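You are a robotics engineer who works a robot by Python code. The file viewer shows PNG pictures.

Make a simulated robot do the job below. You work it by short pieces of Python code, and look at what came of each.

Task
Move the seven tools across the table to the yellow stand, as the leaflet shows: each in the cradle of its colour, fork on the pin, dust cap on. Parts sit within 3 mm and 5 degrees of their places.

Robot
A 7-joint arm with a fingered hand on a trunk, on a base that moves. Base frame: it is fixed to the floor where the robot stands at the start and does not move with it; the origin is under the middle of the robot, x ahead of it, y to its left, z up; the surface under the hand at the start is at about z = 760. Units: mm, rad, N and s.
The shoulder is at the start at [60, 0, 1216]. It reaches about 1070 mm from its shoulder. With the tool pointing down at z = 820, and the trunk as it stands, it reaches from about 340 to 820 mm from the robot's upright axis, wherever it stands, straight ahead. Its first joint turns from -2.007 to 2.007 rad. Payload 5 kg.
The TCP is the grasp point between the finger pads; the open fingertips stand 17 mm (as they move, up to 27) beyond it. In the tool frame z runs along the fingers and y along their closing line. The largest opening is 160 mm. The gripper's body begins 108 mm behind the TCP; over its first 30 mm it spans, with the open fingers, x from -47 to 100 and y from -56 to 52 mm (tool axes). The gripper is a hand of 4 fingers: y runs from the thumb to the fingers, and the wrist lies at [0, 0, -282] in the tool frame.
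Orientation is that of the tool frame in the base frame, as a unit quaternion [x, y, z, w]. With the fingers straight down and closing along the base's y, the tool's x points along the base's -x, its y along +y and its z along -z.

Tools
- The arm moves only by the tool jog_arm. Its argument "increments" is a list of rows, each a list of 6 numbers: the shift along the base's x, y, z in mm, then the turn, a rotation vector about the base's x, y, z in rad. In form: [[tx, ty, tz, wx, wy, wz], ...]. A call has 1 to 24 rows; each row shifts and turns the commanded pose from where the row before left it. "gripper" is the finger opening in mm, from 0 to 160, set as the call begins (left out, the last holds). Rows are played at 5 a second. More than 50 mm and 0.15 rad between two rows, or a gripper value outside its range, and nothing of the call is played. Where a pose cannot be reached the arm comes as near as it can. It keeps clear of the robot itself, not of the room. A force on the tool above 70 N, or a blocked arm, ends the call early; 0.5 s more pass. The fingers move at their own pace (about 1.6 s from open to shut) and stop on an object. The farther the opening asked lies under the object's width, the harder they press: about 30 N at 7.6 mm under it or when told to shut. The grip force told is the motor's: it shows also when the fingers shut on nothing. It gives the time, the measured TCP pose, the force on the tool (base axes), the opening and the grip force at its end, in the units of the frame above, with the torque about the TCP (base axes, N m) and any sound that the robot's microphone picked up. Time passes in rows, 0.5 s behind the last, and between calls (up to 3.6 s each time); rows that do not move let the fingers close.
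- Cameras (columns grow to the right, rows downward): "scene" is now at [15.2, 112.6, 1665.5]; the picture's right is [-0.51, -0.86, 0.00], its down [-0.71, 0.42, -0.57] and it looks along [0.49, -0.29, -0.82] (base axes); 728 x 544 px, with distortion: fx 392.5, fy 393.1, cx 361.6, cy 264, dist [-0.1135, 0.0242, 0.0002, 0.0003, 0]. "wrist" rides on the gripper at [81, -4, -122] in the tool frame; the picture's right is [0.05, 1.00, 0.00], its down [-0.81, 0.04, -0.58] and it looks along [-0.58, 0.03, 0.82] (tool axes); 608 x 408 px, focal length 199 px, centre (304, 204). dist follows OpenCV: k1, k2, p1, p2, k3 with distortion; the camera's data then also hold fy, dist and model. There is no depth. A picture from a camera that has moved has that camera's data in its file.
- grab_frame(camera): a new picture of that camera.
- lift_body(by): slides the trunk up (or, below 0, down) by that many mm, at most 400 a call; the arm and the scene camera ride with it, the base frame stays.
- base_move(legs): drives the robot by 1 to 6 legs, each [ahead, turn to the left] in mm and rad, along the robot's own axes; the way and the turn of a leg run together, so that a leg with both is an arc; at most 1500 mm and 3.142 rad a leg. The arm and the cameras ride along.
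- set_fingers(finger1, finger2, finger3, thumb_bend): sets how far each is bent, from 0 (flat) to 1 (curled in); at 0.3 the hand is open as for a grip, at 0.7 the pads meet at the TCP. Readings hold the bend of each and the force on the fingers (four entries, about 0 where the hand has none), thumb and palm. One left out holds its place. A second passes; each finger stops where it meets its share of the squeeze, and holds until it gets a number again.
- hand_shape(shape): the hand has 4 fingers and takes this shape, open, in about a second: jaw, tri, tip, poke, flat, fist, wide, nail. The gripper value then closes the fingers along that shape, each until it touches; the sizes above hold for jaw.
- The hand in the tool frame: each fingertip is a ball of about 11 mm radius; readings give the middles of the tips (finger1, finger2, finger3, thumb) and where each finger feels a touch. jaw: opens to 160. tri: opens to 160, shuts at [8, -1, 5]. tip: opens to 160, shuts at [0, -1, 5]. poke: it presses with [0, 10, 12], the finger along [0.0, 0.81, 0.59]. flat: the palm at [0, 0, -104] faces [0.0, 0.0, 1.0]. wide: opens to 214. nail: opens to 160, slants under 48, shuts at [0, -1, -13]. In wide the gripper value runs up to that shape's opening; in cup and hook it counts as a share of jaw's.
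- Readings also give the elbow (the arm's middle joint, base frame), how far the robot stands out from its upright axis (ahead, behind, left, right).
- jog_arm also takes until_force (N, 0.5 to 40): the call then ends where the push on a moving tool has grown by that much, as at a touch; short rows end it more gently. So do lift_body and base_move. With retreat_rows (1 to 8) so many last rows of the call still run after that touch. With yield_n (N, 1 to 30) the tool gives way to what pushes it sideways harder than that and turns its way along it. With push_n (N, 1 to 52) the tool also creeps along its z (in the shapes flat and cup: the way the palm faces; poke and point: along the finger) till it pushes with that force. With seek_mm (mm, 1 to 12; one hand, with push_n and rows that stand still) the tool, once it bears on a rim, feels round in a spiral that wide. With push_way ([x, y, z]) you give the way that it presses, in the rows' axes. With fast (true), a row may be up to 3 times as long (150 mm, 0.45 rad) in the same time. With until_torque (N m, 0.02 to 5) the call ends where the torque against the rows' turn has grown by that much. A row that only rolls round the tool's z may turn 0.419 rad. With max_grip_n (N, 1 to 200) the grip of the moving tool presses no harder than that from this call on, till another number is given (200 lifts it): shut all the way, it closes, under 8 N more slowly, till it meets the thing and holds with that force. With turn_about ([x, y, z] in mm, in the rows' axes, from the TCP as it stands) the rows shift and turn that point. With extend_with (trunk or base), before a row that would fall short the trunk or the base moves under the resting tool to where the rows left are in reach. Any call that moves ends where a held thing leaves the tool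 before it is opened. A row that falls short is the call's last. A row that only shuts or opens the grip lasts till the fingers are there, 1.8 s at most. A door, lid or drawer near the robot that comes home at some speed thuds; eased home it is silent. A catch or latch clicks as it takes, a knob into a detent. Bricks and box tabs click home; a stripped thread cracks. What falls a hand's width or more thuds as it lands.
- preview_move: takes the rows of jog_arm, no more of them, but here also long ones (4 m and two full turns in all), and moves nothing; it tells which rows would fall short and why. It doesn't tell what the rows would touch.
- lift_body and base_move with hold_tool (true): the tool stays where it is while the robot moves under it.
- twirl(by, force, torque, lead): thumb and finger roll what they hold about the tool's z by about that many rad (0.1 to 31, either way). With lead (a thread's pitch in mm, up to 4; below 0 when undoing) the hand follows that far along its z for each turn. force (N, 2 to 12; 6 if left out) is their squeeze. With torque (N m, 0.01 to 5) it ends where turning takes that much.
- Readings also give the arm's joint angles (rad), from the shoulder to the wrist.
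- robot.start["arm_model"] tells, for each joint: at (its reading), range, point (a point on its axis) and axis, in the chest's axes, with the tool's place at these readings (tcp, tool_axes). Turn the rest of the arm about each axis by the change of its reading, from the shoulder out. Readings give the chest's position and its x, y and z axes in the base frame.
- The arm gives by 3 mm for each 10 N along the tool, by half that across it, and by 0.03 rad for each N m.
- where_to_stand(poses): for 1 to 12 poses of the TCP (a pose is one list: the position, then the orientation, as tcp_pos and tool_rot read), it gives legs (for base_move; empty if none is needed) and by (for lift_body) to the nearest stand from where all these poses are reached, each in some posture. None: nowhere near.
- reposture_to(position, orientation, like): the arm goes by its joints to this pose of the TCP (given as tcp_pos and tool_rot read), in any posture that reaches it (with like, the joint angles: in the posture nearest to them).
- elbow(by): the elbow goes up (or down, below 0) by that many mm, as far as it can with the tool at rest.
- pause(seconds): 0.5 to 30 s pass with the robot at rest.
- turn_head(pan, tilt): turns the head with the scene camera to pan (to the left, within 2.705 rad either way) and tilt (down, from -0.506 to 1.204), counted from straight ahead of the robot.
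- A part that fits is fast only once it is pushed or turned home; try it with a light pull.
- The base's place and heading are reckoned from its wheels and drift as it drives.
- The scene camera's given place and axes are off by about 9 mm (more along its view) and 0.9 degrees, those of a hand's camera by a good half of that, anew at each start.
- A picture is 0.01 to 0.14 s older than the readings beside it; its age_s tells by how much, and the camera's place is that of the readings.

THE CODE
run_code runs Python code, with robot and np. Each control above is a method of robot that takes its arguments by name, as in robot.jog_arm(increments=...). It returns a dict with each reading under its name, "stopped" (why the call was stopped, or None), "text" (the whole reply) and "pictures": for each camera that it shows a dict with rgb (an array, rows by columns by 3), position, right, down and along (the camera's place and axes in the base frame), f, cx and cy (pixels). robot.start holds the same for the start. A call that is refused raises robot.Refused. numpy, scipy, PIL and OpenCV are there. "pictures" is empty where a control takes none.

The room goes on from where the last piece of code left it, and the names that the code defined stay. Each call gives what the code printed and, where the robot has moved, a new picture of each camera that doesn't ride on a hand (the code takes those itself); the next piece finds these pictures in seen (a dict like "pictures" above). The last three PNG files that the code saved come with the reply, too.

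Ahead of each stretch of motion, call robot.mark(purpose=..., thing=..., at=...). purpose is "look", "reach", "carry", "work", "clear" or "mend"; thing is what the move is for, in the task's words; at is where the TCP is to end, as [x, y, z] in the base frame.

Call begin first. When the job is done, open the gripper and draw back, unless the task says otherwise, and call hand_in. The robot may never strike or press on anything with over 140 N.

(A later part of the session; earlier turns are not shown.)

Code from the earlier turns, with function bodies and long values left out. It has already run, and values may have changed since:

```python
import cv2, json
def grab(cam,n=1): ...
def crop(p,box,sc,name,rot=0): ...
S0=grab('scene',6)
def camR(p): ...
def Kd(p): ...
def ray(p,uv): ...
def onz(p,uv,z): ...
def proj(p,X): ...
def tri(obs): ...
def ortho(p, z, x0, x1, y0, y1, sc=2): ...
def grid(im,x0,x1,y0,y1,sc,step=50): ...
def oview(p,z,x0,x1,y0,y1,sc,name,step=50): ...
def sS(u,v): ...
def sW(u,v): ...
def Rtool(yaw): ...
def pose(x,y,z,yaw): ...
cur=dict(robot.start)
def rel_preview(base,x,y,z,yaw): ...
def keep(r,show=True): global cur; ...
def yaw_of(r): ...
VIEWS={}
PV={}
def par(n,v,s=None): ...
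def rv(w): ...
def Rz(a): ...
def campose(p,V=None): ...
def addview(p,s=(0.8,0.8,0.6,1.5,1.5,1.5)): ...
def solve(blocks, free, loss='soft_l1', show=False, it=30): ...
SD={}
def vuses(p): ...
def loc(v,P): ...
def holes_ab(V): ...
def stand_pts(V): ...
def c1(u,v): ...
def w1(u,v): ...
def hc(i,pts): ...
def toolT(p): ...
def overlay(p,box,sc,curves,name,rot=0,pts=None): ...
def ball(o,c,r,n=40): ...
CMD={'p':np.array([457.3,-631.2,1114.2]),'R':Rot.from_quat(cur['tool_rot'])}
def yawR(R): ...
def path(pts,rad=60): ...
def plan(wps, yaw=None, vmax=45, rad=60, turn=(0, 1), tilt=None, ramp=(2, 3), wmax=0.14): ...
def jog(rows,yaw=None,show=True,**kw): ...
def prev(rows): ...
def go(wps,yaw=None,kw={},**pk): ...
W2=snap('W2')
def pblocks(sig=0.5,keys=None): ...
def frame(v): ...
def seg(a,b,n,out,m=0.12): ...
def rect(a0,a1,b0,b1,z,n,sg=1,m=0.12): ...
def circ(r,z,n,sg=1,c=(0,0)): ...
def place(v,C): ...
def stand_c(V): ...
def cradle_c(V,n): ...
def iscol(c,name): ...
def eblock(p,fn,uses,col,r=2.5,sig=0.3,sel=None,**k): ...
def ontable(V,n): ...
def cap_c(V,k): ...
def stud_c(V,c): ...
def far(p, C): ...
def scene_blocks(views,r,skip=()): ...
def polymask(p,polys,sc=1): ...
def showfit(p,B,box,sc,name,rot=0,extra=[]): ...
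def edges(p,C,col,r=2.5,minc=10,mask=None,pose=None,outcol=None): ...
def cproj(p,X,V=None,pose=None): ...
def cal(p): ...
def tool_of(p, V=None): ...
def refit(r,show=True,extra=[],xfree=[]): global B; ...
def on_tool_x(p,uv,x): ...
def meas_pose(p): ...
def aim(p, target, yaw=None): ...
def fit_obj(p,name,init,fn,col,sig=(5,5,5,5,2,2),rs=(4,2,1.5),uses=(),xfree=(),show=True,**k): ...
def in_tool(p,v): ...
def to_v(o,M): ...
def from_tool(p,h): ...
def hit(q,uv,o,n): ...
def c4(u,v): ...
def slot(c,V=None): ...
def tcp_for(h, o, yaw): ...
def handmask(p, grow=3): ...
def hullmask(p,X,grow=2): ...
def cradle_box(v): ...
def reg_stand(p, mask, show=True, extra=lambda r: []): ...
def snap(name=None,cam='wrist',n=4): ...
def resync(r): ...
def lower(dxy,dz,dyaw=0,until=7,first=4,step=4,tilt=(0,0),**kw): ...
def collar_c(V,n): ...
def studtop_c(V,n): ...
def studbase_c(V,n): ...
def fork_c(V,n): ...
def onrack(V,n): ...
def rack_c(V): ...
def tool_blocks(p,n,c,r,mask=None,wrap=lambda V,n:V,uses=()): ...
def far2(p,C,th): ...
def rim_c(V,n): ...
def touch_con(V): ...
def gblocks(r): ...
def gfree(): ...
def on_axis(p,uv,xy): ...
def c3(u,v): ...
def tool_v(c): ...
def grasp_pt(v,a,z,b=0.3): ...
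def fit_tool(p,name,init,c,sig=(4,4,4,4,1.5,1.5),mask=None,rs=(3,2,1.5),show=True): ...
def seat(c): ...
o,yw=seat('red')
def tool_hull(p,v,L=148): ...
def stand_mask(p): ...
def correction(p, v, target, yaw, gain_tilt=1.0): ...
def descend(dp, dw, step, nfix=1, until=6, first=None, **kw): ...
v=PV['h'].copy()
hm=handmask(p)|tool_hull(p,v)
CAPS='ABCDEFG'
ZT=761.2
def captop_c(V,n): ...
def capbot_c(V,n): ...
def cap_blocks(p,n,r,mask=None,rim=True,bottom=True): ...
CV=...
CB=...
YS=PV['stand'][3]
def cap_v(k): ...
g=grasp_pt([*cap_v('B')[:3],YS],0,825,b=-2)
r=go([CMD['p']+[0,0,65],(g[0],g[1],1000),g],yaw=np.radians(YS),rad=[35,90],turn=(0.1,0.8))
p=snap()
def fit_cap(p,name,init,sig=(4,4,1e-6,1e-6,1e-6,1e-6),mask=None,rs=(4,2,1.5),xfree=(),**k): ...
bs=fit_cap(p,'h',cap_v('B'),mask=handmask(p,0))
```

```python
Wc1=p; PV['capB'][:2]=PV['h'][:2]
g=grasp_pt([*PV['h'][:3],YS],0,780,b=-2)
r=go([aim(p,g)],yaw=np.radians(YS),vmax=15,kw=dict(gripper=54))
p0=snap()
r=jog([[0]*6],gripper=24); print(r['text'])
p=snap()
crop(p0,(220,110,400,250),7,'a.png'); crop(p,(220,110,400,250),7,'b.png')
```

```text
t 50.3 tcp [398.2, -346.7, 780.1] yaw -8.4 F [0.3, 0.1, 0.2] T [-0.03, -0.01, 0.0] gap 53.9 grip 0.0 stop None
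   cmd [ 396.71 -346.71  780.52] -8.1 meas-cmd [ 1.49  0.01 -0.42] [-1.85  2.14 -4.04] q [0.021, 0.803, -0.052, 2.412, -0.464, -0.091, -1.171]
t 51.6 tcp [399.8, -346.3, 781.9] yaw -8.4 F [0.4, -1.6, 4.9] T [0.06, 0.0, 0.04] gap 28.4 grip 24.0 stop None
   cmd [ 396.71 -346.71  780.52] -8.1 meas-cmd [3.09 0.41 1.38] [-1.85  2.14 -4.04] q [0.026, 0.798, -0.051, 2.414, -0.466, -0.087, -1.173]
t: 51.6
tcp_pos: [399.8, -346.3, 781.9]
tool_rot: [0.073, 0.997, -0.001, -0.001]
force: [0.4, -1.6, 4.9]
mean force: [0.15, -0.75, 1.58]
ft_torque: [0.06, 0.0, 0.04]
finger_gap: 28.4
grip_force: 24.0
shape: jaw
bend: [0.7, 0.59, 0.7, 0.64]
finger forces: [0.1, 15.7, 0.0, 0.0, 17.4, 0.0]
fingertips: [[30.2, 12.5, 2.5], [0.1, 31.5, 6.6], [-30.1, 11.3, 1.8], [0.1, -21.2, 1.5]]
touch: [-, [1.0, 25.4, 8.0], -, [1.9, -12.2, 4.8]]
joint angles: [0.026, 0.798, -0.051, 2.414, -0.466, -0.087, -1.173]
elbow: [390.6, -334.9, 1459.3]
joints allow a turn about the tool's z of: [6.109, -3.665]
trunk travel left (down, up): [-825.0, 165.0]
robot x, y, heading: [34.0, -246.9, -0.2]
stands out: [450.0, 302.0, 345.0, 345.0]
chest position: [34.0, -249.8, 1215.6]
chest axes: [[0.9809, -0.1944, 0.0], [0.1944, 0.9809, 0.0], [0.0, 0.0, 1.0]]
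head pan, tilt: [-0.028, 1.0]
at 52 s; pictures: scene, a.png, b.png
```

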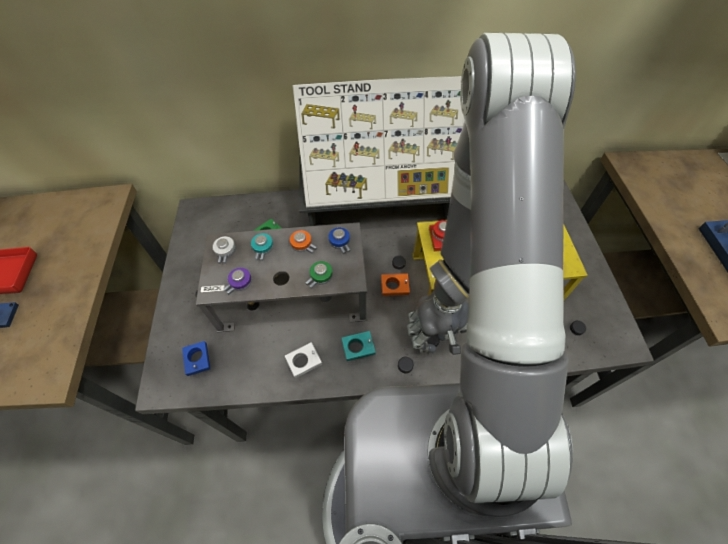

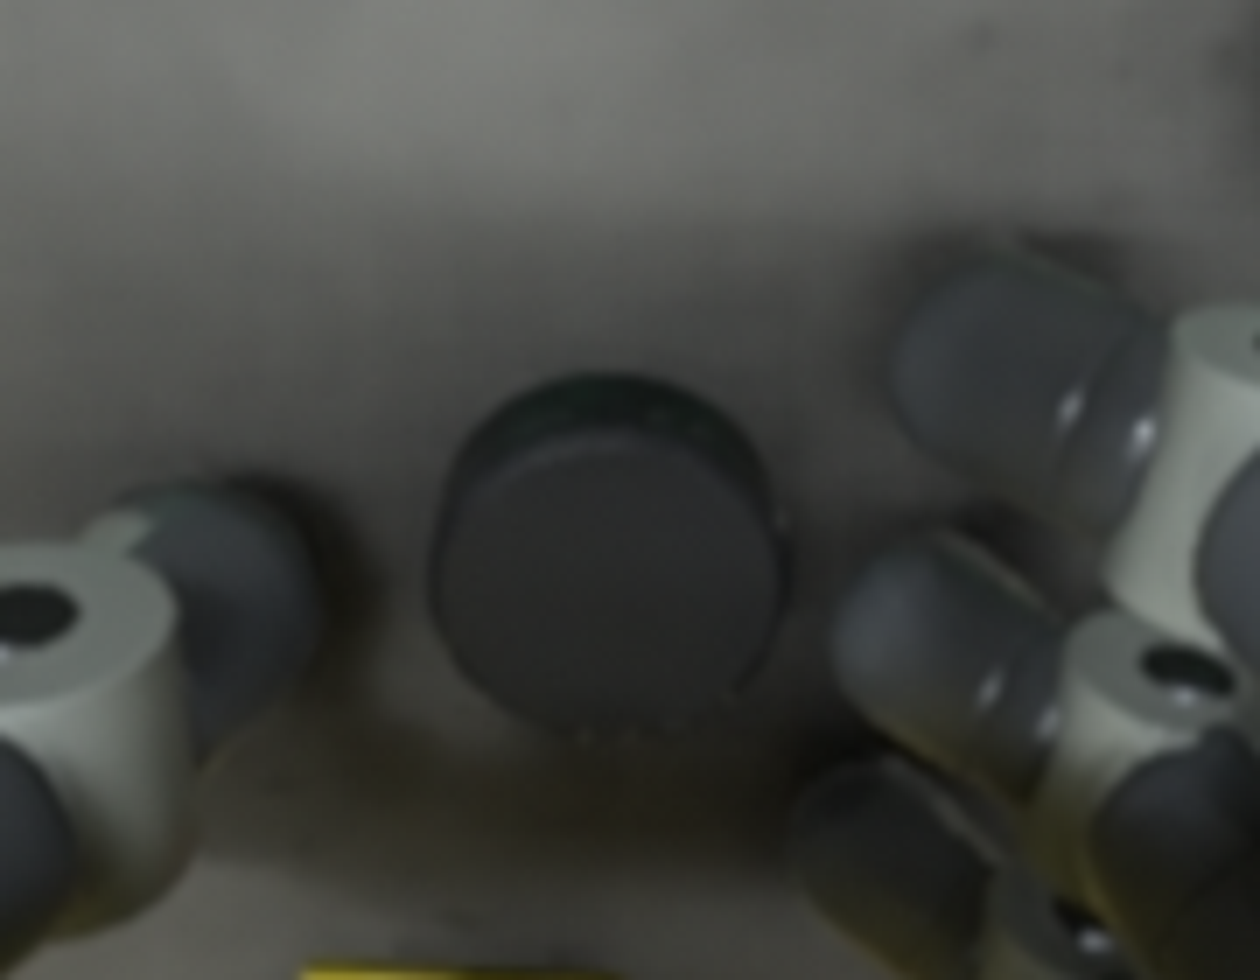

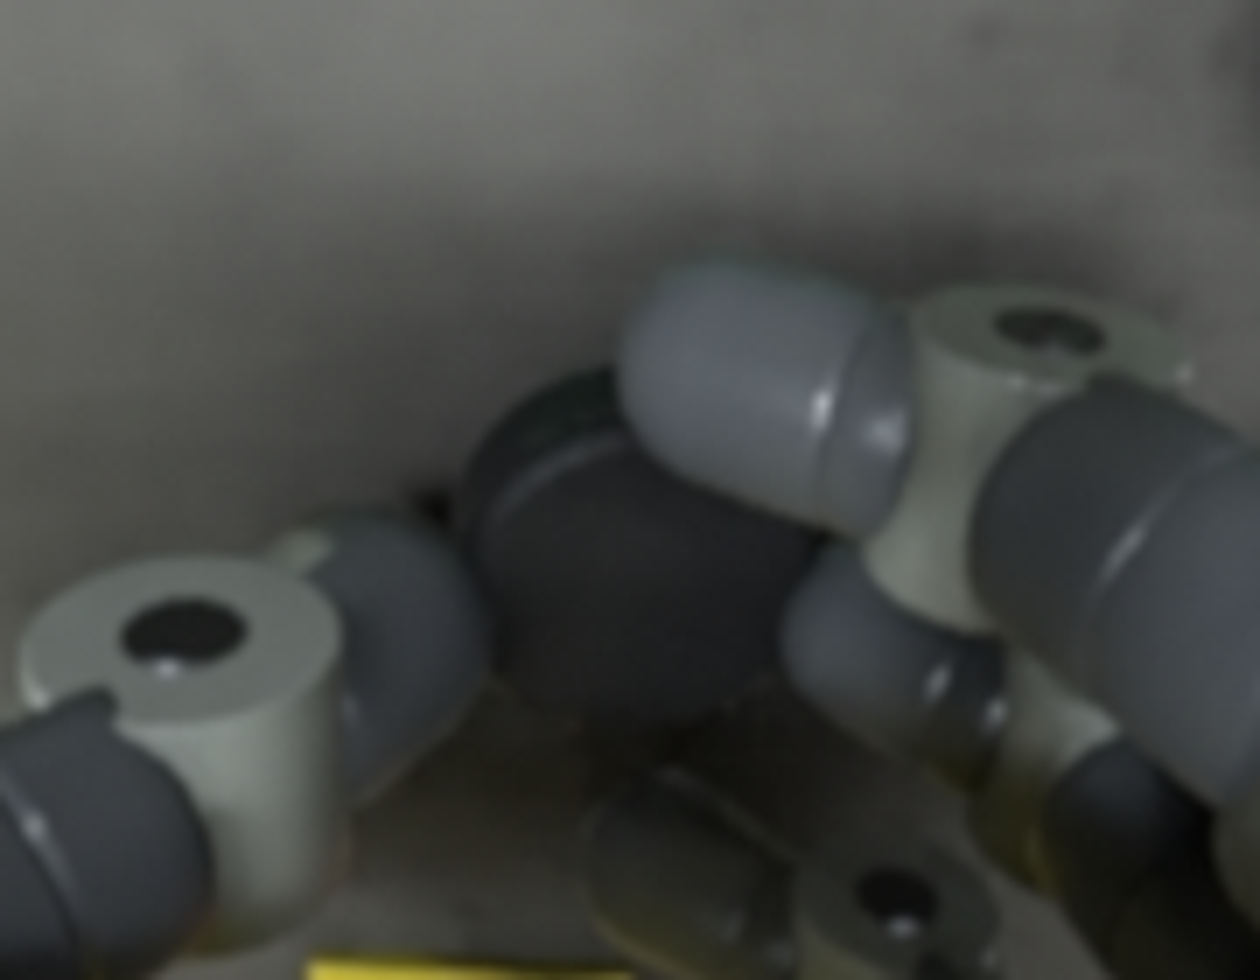

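```python
Wc2=p0; Wc3=p
robot.mark(purpose='carry',thing='dust cap for the red tool',at=[604,-424,957])
r=go([CMD['p']+[0,0,60]],vmax=25,ramp=(3,0)); print(r['touch'],r['fingertips'],r['finger forces'])
p=snap(n=8); ps=snap(cam='scene',n=8)
def gain(p,g=0.6):
    q=dict(p); q['rgb']=(255*np.clip(p['rgb']/255*1.6,0,1)**g).astype(np.uint8); return q
crop(gain(p),(240,130,380,240),9,'a.png'); crop(gain(Wc3),(240,130,380,240),9,'b.png'); crop(gain(ps),(390,280,490,370),10,'c.png')
```

```text
t 52.9 tcp [397.3, -347.2, 840.9] yaw -8.3 F [0.0, -0.4, -0.3] T [-0.02, -0.01, 0.01] gap 25.0 grip 5.1 stop None
   cmd [ 396.71 -346.71  840.52] -8.1 meas-cmd [ 0.59 -0.49  0.38] [-0.14 -2.   -2.04] q [0.133, 0.606, 0.056, 2.477, -0.531, 0.079, -1.22]
[None, [2.0, 20.0, 10.6], None, [1.8, -16.9, 8.7]] [[29.4, 20.4, 6.4], [0.2, 27.5, 6.4], [-29.2, 21.0, 5.0], [0.2, -26.4, 4.3]] [0.0, 5.6, 0.1, 0.0, 5.3, 0.1]
at 53 s; pictures: scene, a.png, b.png, c.png
```

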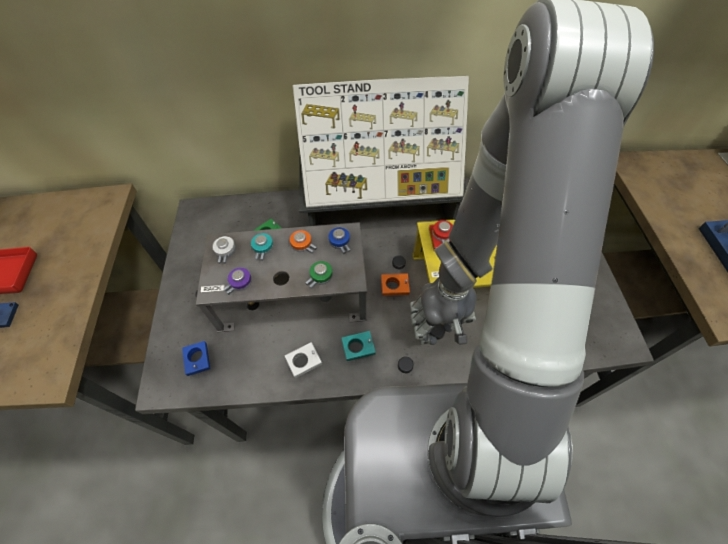

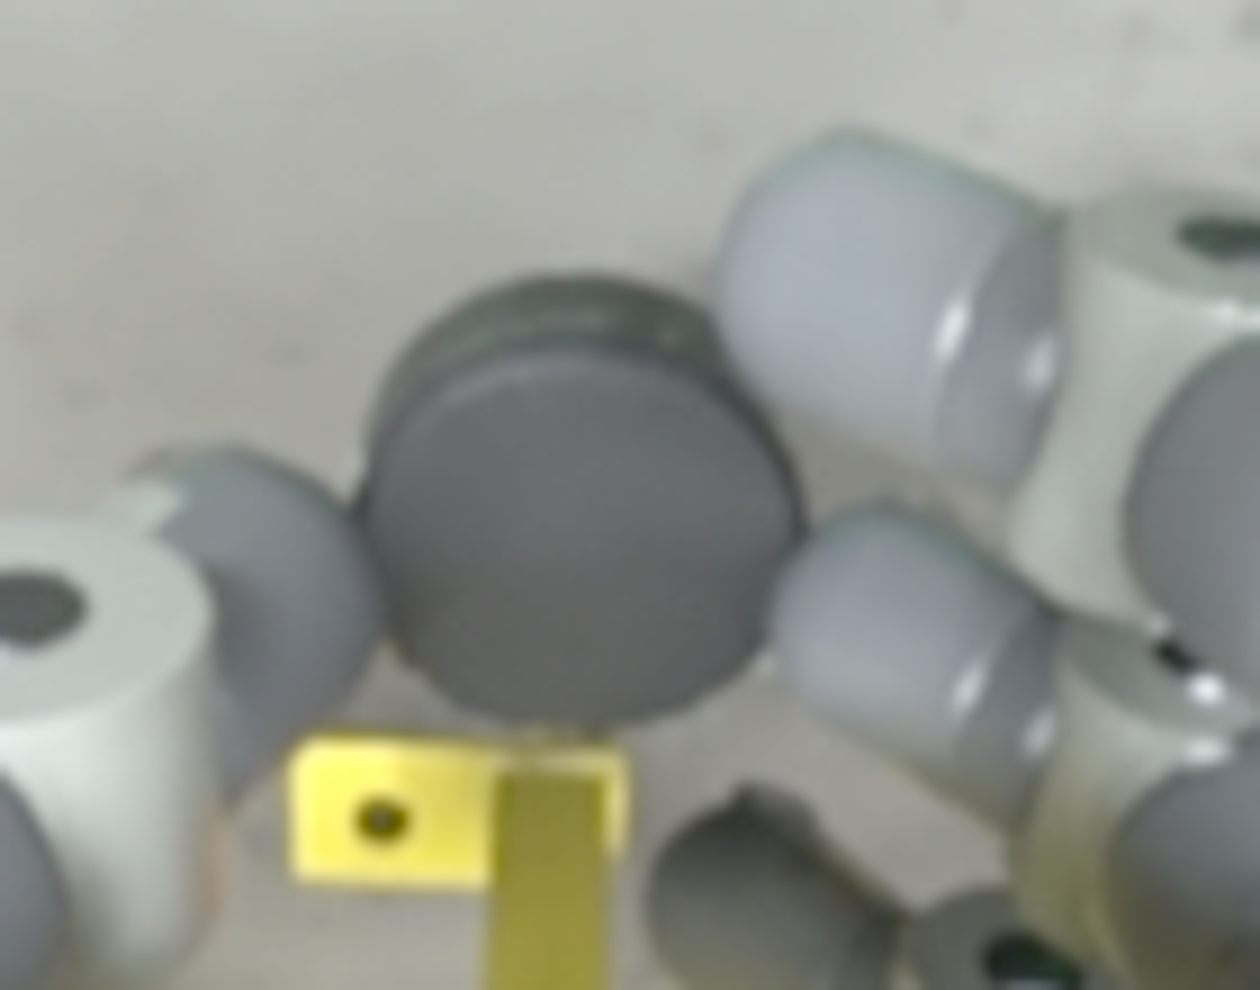

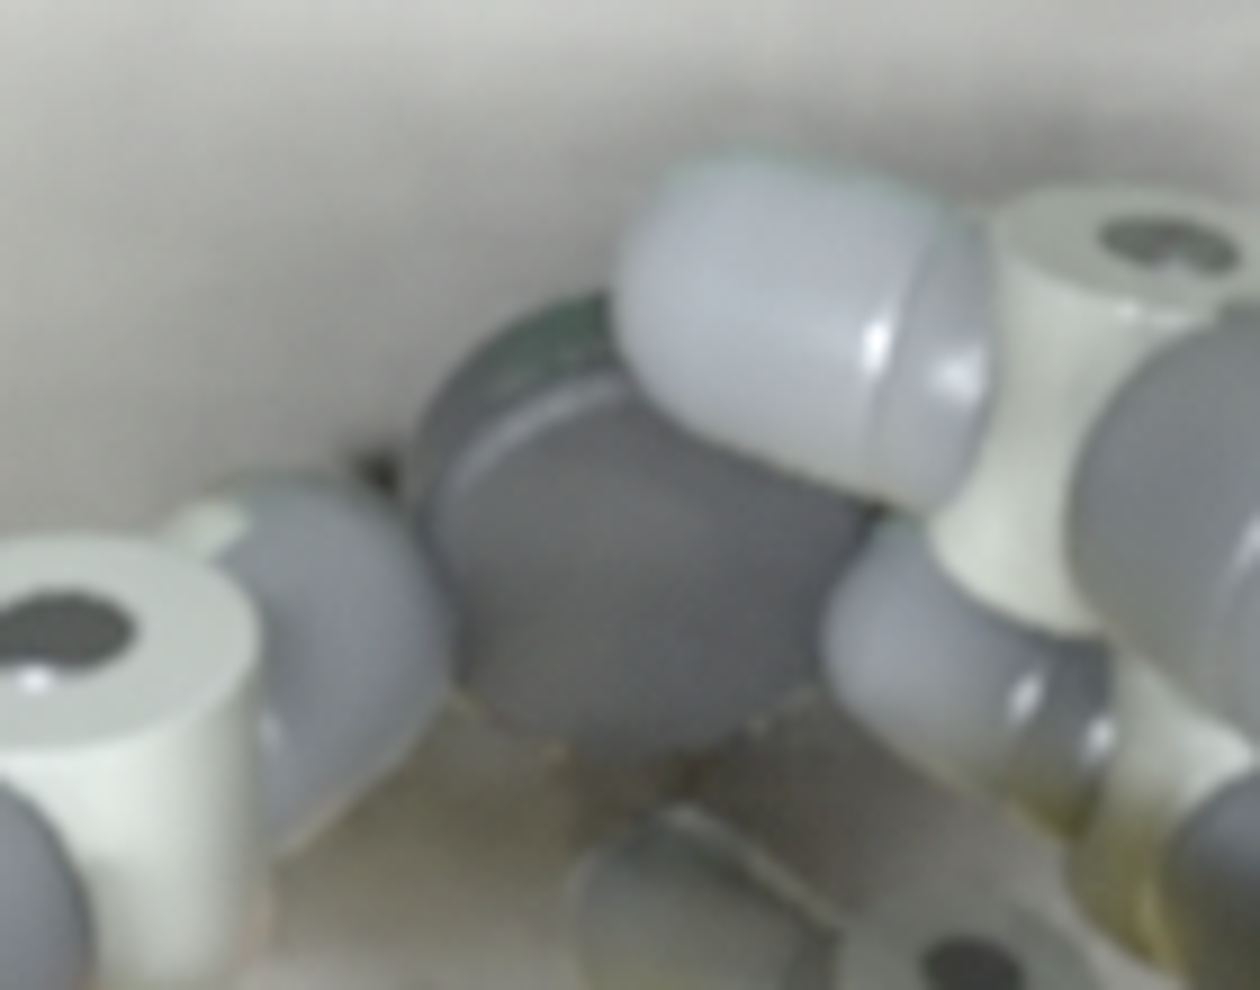

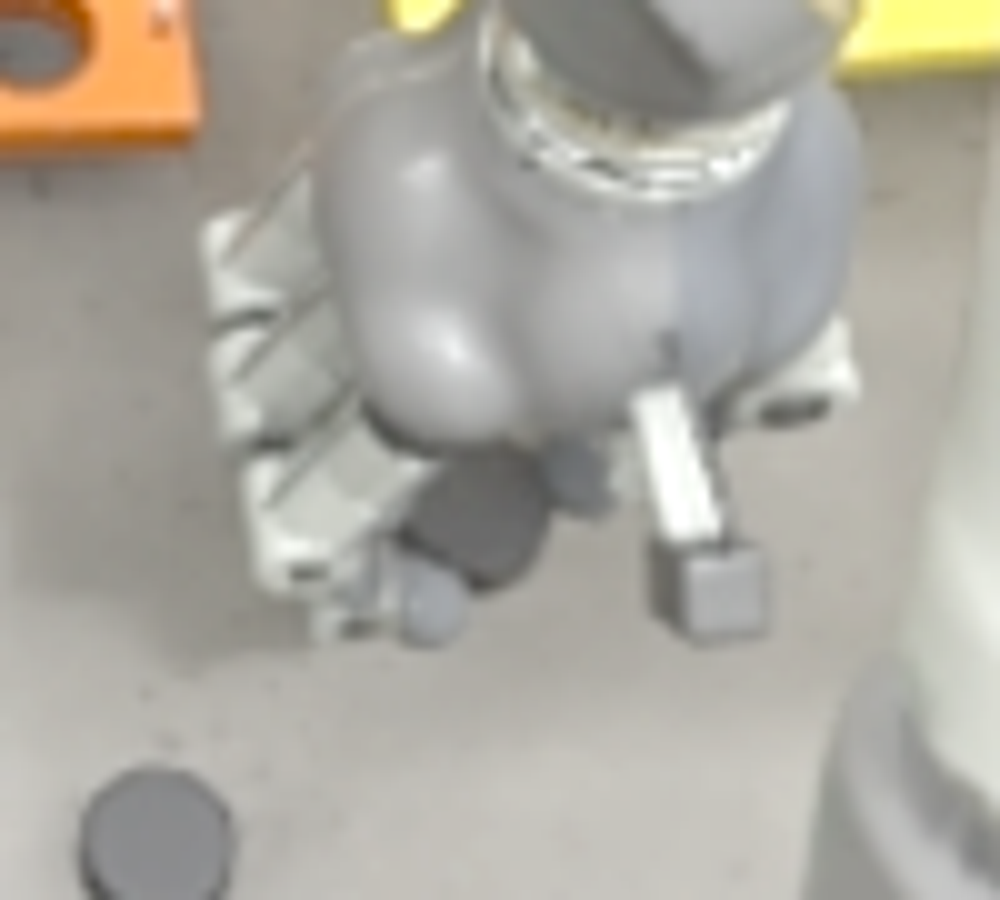

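```python
pa=p
r=robot.pause(seconds=0.5); keep(r); print(r['touch'],r['fingertips'],r['finger forces'])
p=snap(n=8)
A=cv2.cvtColor(pa['rgb'],cv2.COLOR_RGB2GRAY).astype(np.float32); Bm=cv2.cvtColor(p['rgb'],cv2.COLOR_RGB2GRAY).astype(np.float32)
for nm,(x0,y0,x1,y1) in {'cap front':(282,155,318,180),'cap rear':(286,195,322,212),'finger1':(322,140,350,175)}.items():
    w=np.eye(2,3,dtype=np.float32); w[0,2]=3; w[1,2]=3
    cc,w=cv2.findTransformECC(A[y0:y1,x0:x1],Bm[y0-3:y1+3,x0-3:x1+3],w,cv2.MOTION_TRANSLATION,(3,100,1e-6),None,1); print(nm,cc,w[:,2]-3)
crop(gain(p),(240,130,380,240),9,'a.png')
```

```text
t 53.4 tcp [397.3, -346.8, 840.8] yaw -8.3 F [0.1, 0.0, -0.2] T [0.0, 0.04, 0.01] gap 26.0 grip 8.2 stop None
[None, [1.8, 19.6, 10.4], None, [1.5, -17.9, 9.9]] [[29.9, 20.1, 5.6], [0.0, 27.1, 7.6], [-30.1, 21.1, 4.3], [-0.6, -26.6, 5.0]] [0.0, 5.4, 0.0, 0.0, 5.0, 0.1]
cap front 0.9977794449938387 [-0.48 -0.08]
cap rear 0.9772948612338669 [ 0.06 -0.2 ]
finger1 0.9708273083515 [2.29 0.3 ]
at 53 s; pictures: scene, a.png
```

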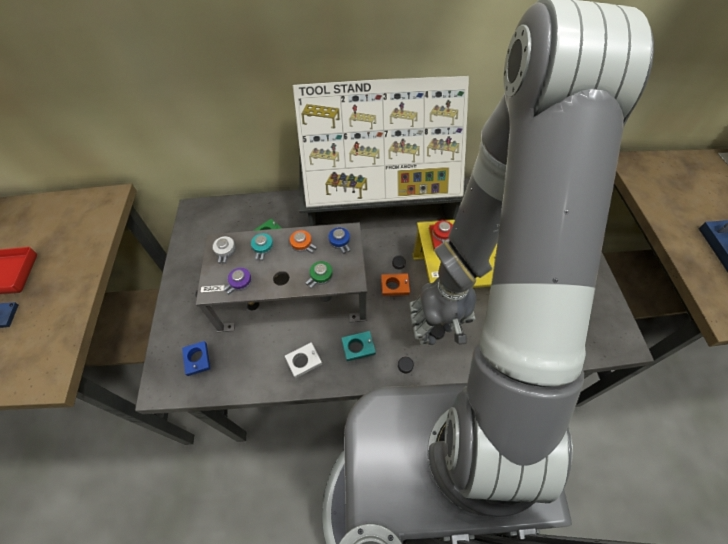

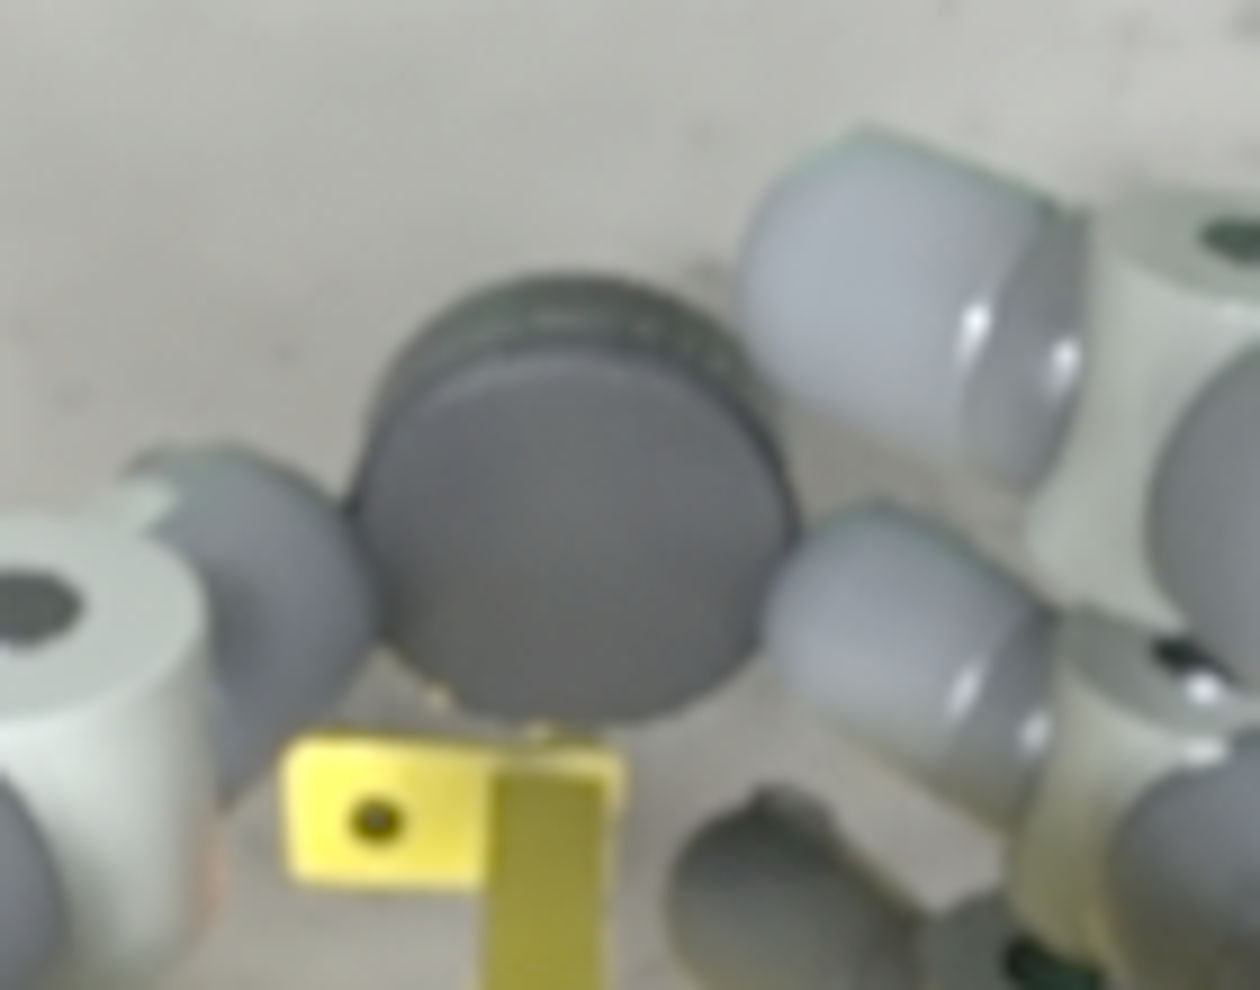

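```python
pb=p
par('capd',[18.3,13.5,17.0,18.3],[3,4,3,3])  # silhouette radius, height, top face radius, foot radius
def captop_c(V,n): d=V['capd']; return place(V[n],circ(d[0],d[1]-1,48))
def caprim_c(V,n): d=V['capd']; return place(V[n],circ(d[2],d[1],48))
def capbot_c(V,n): d=V['capd']; return place(V[n],circ(d[3],0,48))
def cap_blocks(p,n,r,mask=None,rim=True,bottom=True):
    out=[]; U=[n,'capd']
    f=lambda V:captop_c(V,n); out.append(eblock(p,f,U,'dark',r,mask=mask,minc=4,sel=far2(p,f(PV),-0.03)))
    f=lambda V:caprim_c(V,n)
    if rim: out.append(eblock(p,f,U,'dark',min(r,2),mask=mask,minc=3,sel=~far2(p,f(PV),-0.2),sig=.6))
    f=lambda V:capbot_c(V,n)
    if bottom: out.append(eblock(p,f,U,'dark',min(r,2.5),mask=mask,minc=4,sel=~far2(p,f(PV),-0.15),sig=.4))
    return [b for b in out if len(b[0].uv)>1]
Wc1['mask']=handmask(Wc1,0); Wc2['mask']=handmask(Wc2,0)
for r in (2.5,1.5,1.2):
    CB=sum([cap_blocks(q,'cap'+k,r,q['mask']) for q in (Wc1,Wc2) for k in 'BCD'],[])+sum([cap_blocks(VIEWS[v],'cap'+k,r,rim=False) for k in 'BCD' for v in CV[k]],[])
    CB+=[eblock(q,lambda V:cradle_c(ontable(V,'c_'+c),'c_'+c),[],c,r,mask=q['mask']) for q in (Wc1,Wc2) for c in ('teal',)]
    solve(CB,['capd','capB','capC','capD','n_'+Wc1['name'],'n_'+Wc2['name']],it=6)
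for n in ['capd','capB','capC','capD','n_'+Wc1['name'],'n_'+Wc2['name']]: print(n,PV[n],SD[n])
showfit(Wc1,CB,(70,55,450,200),3.8,'b.png')
def tipmask(p,r=10.5):
    t,R=tool_of(p); o=campose(p)[0]; m=handmask(p,0)*0; m=m.astype(np.uint8)
    for i,tip in enumerate(p['tips']):
        if i==2: continue
        sg=-1 if i==3 else 1
        q=np.concatenate([cproj(p,ball(o,t+R@tip,r,20)),cproj(p,ball(o,t+R@(tip+[0,sg*16,-20]),12,20))])
        cv2.fillConvexPoly(m,cv2.convexHull(np.round(q).astype(np.int32)),1)
    return m.astype(bool)
def cap_guess(p):
    t,R=tool_of(p); tc=p['touch']; c=(np.array(tc[1])+np.array(tc[3]))/2
    return to_v(t+R@(c+[0,0,PV['capd'][1]-1.5]),R@Rtool(0).as_matrix().T)
bs=fit_cap(pb,'h',cap_guess(pb),sig=(2,2,2,1e-6,4,4),mask=tipmask(pb),rs=(3,2,1.5)); HELD=in_tool(pb,PV['h']); print(HELD)
showfit(gain(pb)|{'name':pb['name']},[],(240,130,380,240),9,None); showfit(pb,bs,(240,130,380,240),9,'a.png')
```

```text
capd [18.92 14.67 17.09 18.51] [0.03 0.09 0.05 0.04]
capB [ 397.38 -341.96  761.2     0.      0.      0.  ] [0.05 0.05 0.   0.   0.   0.  ]
capC [ 350.81 -258.8   761.2     0.      0.      0.  ] [0.04 0.06 0.   0.   0.   0.  ]
capD [ 329.73 -477.33  761.2     0.      0.      0.  ] [0.07 0.08 0.   0.   0.   0.  ]
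n_W22_ [ 0.77 -0.12 -0.1  -0.28  0.16 -1.63] [0.08 0.08 0.07 0.55 1.19 0.32]
n_W24_ [ 0.18 -0.1  -0.21 -0.19  1.47  0.01] [0.05 0.06 0.07 0.51 1.07 0.34]
h [ 395.7  -344.03  815.89   -8.18    1.9    -1.94] +- [0.26 0.15 0.36 0.   0.78 0.57] n 44 rms 0.25
(array([ 1.94,  1.26, 23.91]), array([[-1.  ,  0.  ,  0.03],
       [-0.  ,  1.  , -0.04],
       [-0.03, -0.04, -1.  ]]))
at 53 s; pictures: b.png, a.png
```

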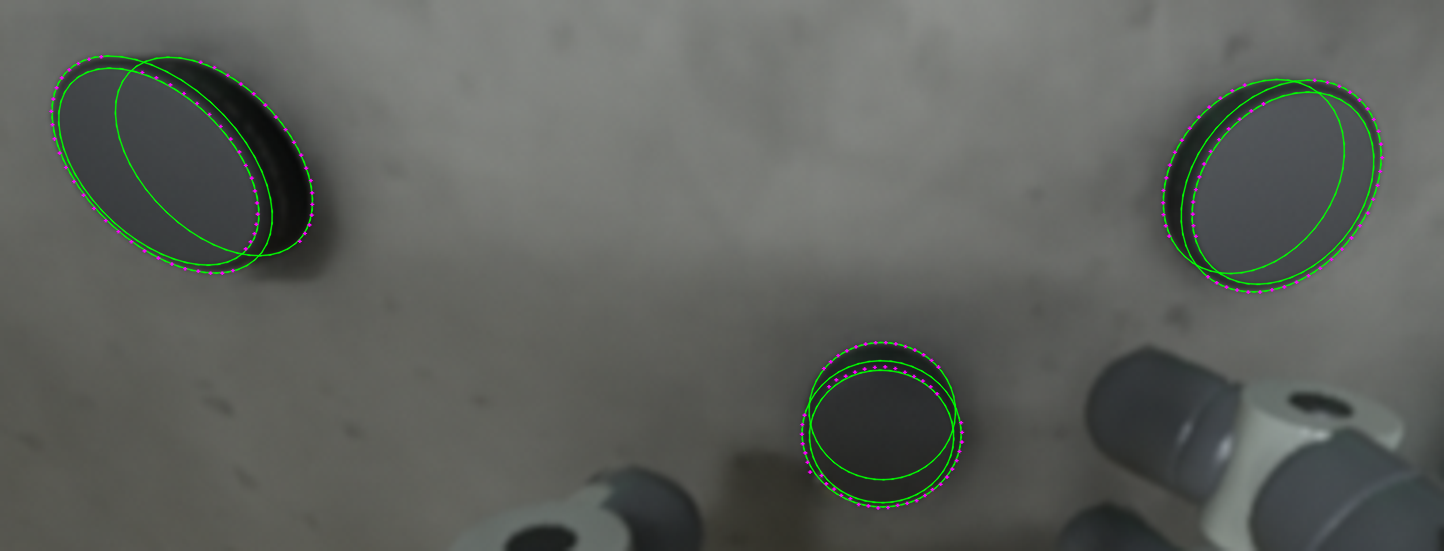

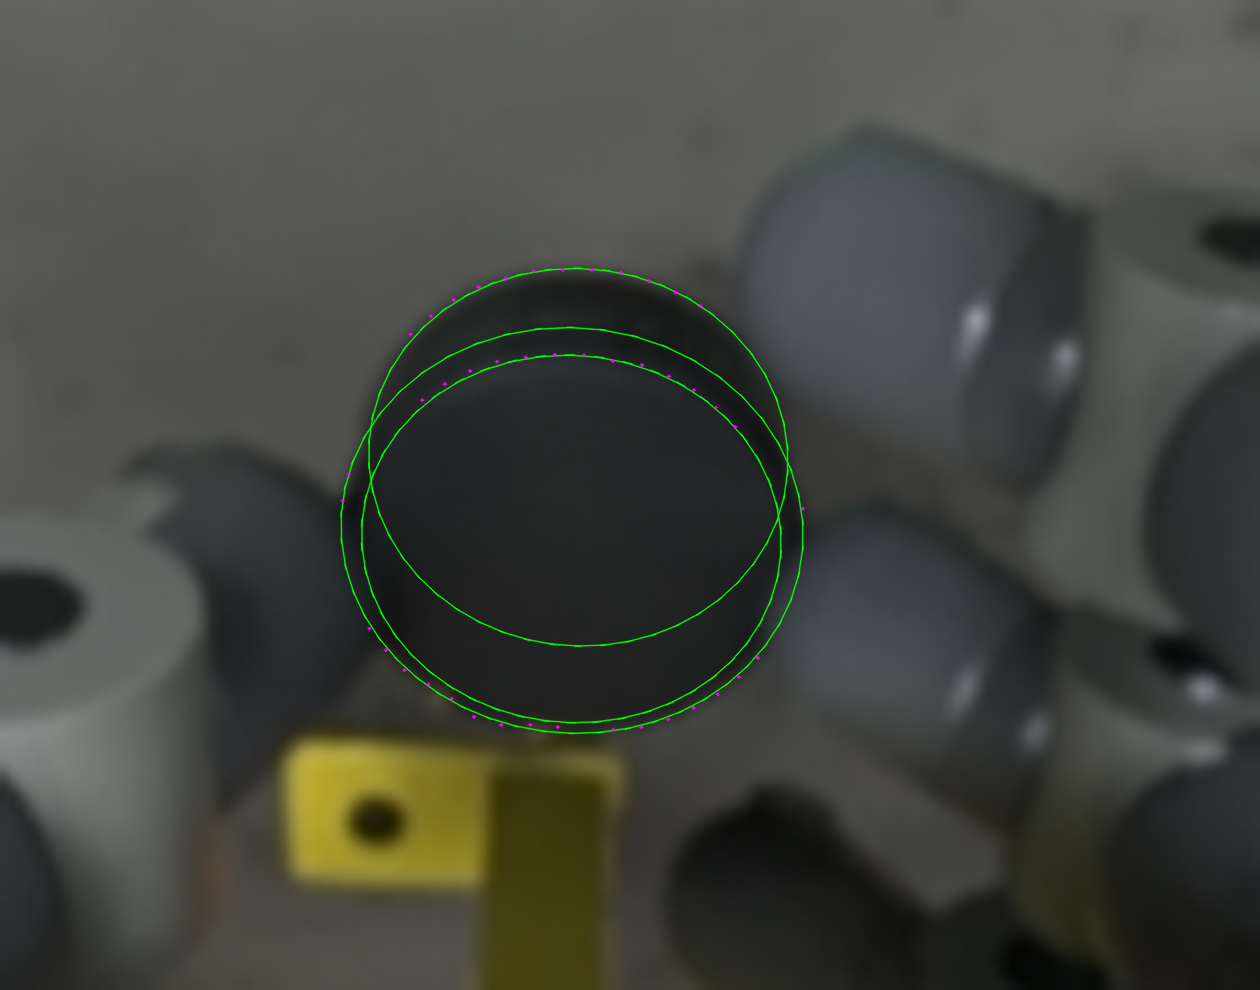

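```python
u=PV['u_red']; T=np.array([u[0],u[1],u[2]+20.3+8])-Rtool(np.radians(YS)).as_matrix()@HELD[0]; print(T)
r=go([(CMD['p'][0],CMD['p'][1],1000),(T[0],T[1],1000),T],yaw=np.radians(YS),rad=[70,25],vmax=32); print(r['touch'],r['fingertips'],r['finger forces'])
p=snap(n=8)
def cap_hull(p,v,grow=1): return hullmask(p,loc(v,np.concatenate([circ(19,0,20)[:,0],circ(19,14.7,20)[:,0]])),grow)
v=from_tool(p,HELD)
bs=reg_stand(p,stand_mask(p)|cap_hull(p,v))
bs+=fit_cap(p,'h',v,sig=(2,2,2,1e-6,4,4),mask=tipmask(p),rs=(3,2,1.5)); HELD=in_tool(p,PV['h']); print(HELD[0])
bs+=fit_tool(p,'u2',u,'red',sig=(1,1,.3,1,.1,.1),mask=tipmask(p)|cap_hull(p,PV['h'],2),rs=(2,1.5))
print('cap-stud',PV['h'][:3]-u[:3],PV['h'][:3]-PV['u2'][:3])
showfit(p,bs,(220,100,400,240),7,'a.png')
```

```text
[ 607.57 -420.17  977.31]
t 56.5 tcp [557.8, -403.5, 1000.4] yaw -8.3 F [-0.4, -0.3, 0.5] T [-0.01, -0.07, 0.01] gap 25.0 grip 0.0 stop stopped in row 13: the held thing left the tool; the commanded pose is now the measured one
t: 56.5
tcp_pos: [557.8, -403.5, 1000.4]
tool_rot: [0.072, 0.997, 0.001, -0.002]
force: [-0.4, -0.3, 0.5]
ft_torque: [-0.01, -0.07, 0.01]
finger_gap: 25.0
grip_force: 0.0
shape: jaw
bend: [0.64, 0.64, 0.64, 0.63]
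finger forces: [0.0, 0.0, 0.0, 0.0, 0.1, 0.1]
fingertips: [[29.4, 23.4, 5.8], [-0.2, 22.1, 5.3], [-30.6, 23.1, 6.0], [0.3, -24.5, 4.0]]
joint angles: [0.436, 0.466, 0.394, 1.983, -0.485, 0.869, -1.74]
elbow: [269.9, -369.1, 1544.2]
joints allow a turn about the tool's z of: [6.283, -1.571]
trunk travel left (down, up): [-825.0, 165.0]
robot x, y, heading: [33.7, -246.9, -0.2]
stands out: [603.0, 302.0, 345.0, 345.0]
chest position: [34.5, -248.8, 1215.2]
chest axes: [[0.981, -0.1942, 0.0011], [0.1942, 0.981, -0.0003], [-0.001, 0.0005, 1.0]]
head pan, tilt: [-0.028, 1.002]
stopped in row 13: the held thing left the tool; the commanded pose is now the measured one
   cmd [ 607.57 -420.17  977.31] -8.1 meas-cmd [-49.77  16.67  23.09] [ 2.28  3.85 -2.04] q [0.436, 0.466, 0.394, 1.983, -0.485, 0.869, -1.74]
Traceback (most recent call last):
  File "code38", line 3, in <module>
    r=go([(CMD['p'][0],CMD['p'][1],1000),(T[0],T[1],1000),T],yaw=np.radians(YS),rad=[70,25],vmax=32); print(r['touch'],r['fingertips'],r['finger forces'])
  File "code10", line 51, in go
    if r['stopped']: raise RuntimeError('stopped '+str(r['stopped']))
                     ^^^^^^^^^^^^^^^^^^^^^^^^^^^^^^^^^^^^^^^^^^^^^^^^
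RuntimeError: stopped stopped in row 13: the held thing left the tool; the commanded pose is now the measured one
at 56 s; pictures: scene
```

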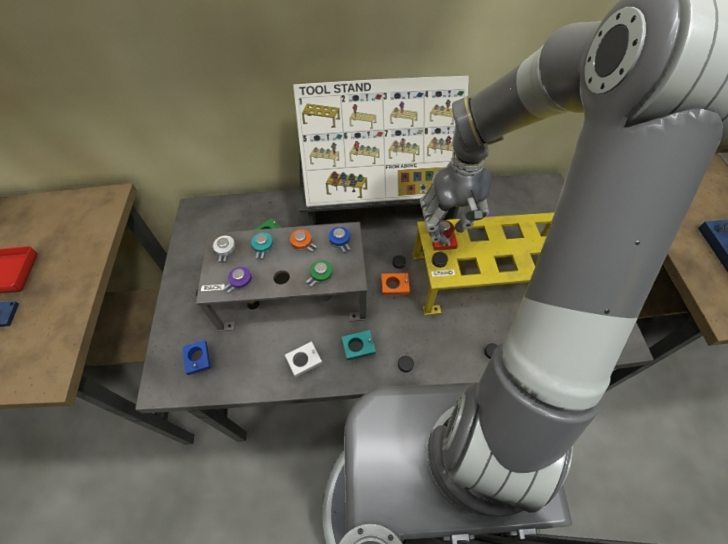

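```python
resync(cur)
p=snap(n=8); ps=snap(cam='scene',n=8)
crop(p,(0,0,608,408),2.2,'a.png'); crop(ps,(405,215,485,295),11,'b.png')
```

```text
at 56 s; pictures: a.png, b.png
```

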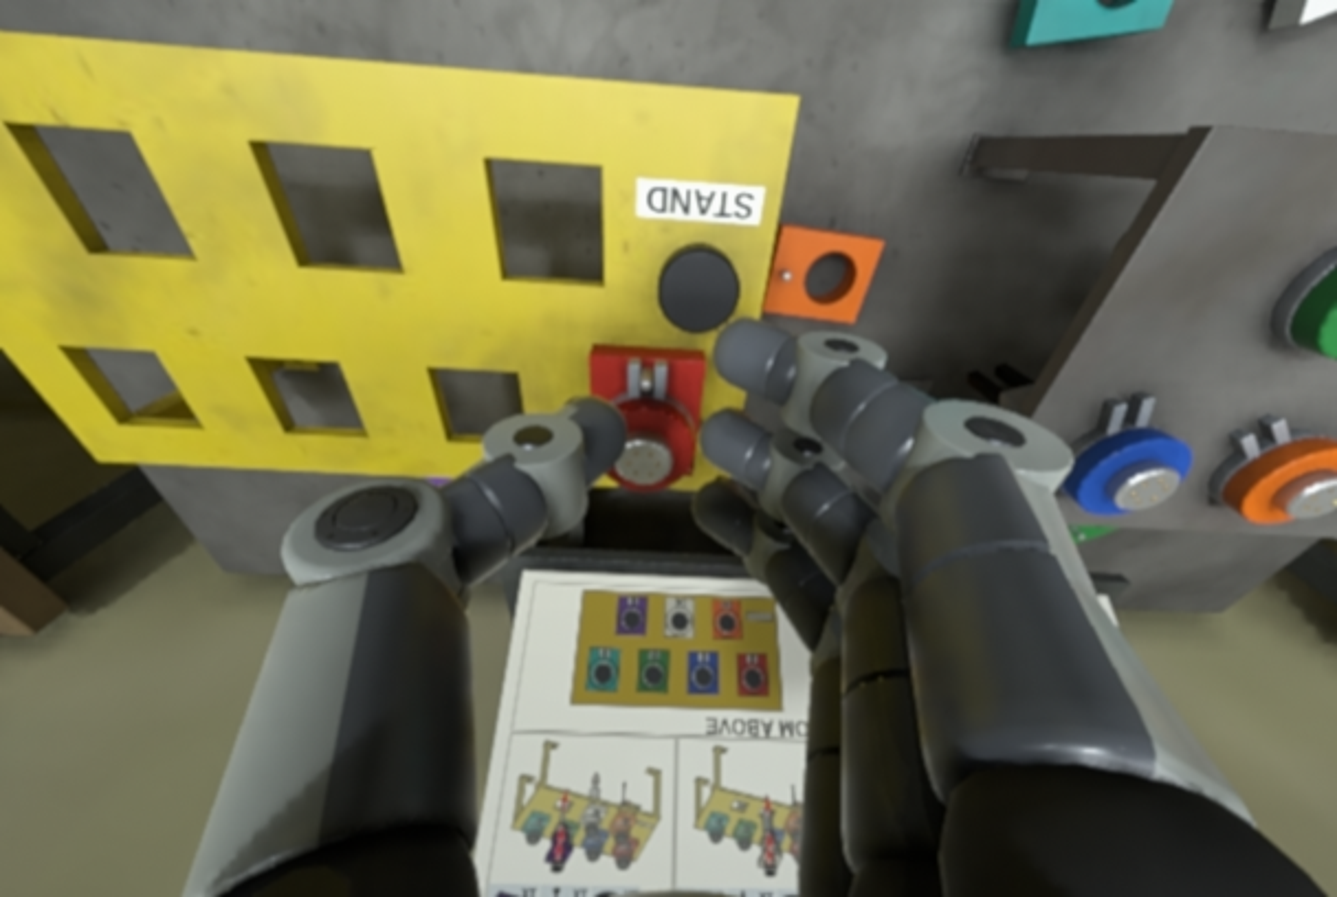

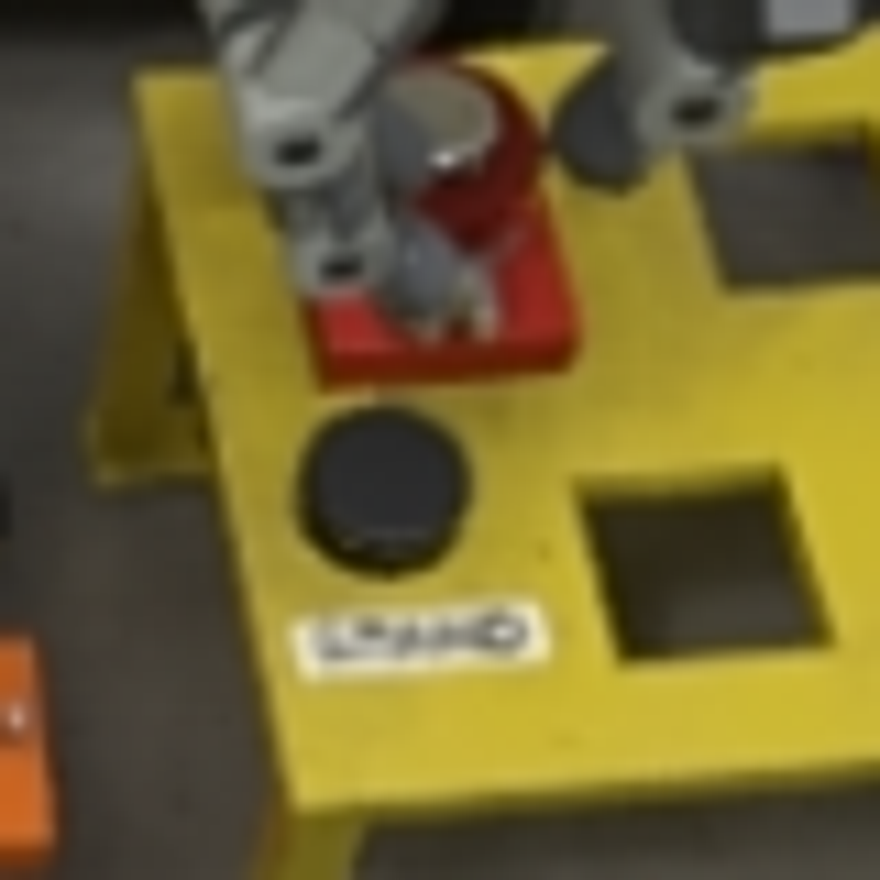

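```python
ZS=PV['stand'][2]
c0=onz(cal(p),w1(699,291),ZS+14.7)
v0=[c0[0],c0[1],ZS,0,0,0]
bs=reg_stand(p,stand_mask(p)|hullmask(p,loc(v0,np.concatenate([circ(19,0,20)[:,0],circ(19,14.7,20)[:,0]])),3))
bs+=fit_cap(p,'capB',v0,mask=tipmask(p))
def sab(X): o_,M=frame(PV['stand']); return (np.array(X[:3])-o_)@M
print(sab(PV['capB']))
g=grasp_pt([*PV['capB'][:3],YS],0,ZS+18+35,b=1)
robot.mark(purpose='mend',thing='dust cap that fell on the stand',at=[g[0],g[1],ZS+16])
r=robot.hand_shape(shape='nail'); keep(r); print(r['fingertips'],r['bend'])
r=go([(g[0],g[1],990),g],yaw=np.radians(YS),rad=25,vmax=14,kw=dict(gripper=50)); print(r['fingertips'],r['bend'])
p=snap(); ps=snap(cam='scene')
crop(p,(0,0,608,408),2.2,'a.png'); crop(ps,(385,180,505,295),9,'b.png')
```

```text
view [-1.37 -0.21  1.26 -1.28 -0.72 -0.45] +- [0.12 0.07 0.15 0.55 0.9  0.33] n 174 rms 0.12
capB [ 535.72 -386.73  901.22    0.      0.      0.  ] +- [0.09 0.08 0.   0.   0.   0.  ] n 31 rms 0.23
[-27.47 162.46   0.  ]
t 57.4 tcp [559.9, -404.4, 997.5] yaw -8.3 F [0.1, -0.1, 0.7] T [0.05, 0.03, 0.04] gap 159.1 grip 0.1 stop None
[[29.6, 117.2, -8.2], [-0.8, 89.1, 6.5], [-30.7, 117.5, -7.9], [0.3, -88.7, 4.3]] [0.09, 0.31, 0.08, 0.32]
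t 59.2 tcp [537.3, -386.6, 952.0] yaw -8.3 F [0.1, 0.5, -0.2] T [-0.01, 0.01, 0.02] gap 61.0 grip 0.3 stop None
   cmd [ 535.86 -385.74  954.22] -8.1 meas-cmd [ 1.44 -0.86 -2.22] [ 2.42  5.85 -2.04] q [0.398, 0.508, 0.367, 2.079, -0.49, 0.714, -1.625]
[[30.0, 124.0, -14.1], [-0.1, 35.2, -8.0], [-29.6, 119.5, -10.1], [-0.1, -47.6, 2.3]] [0.02, 0.61, 0.05, 0.5]
at 60 s; pictures: scene, a.png, b.png
```

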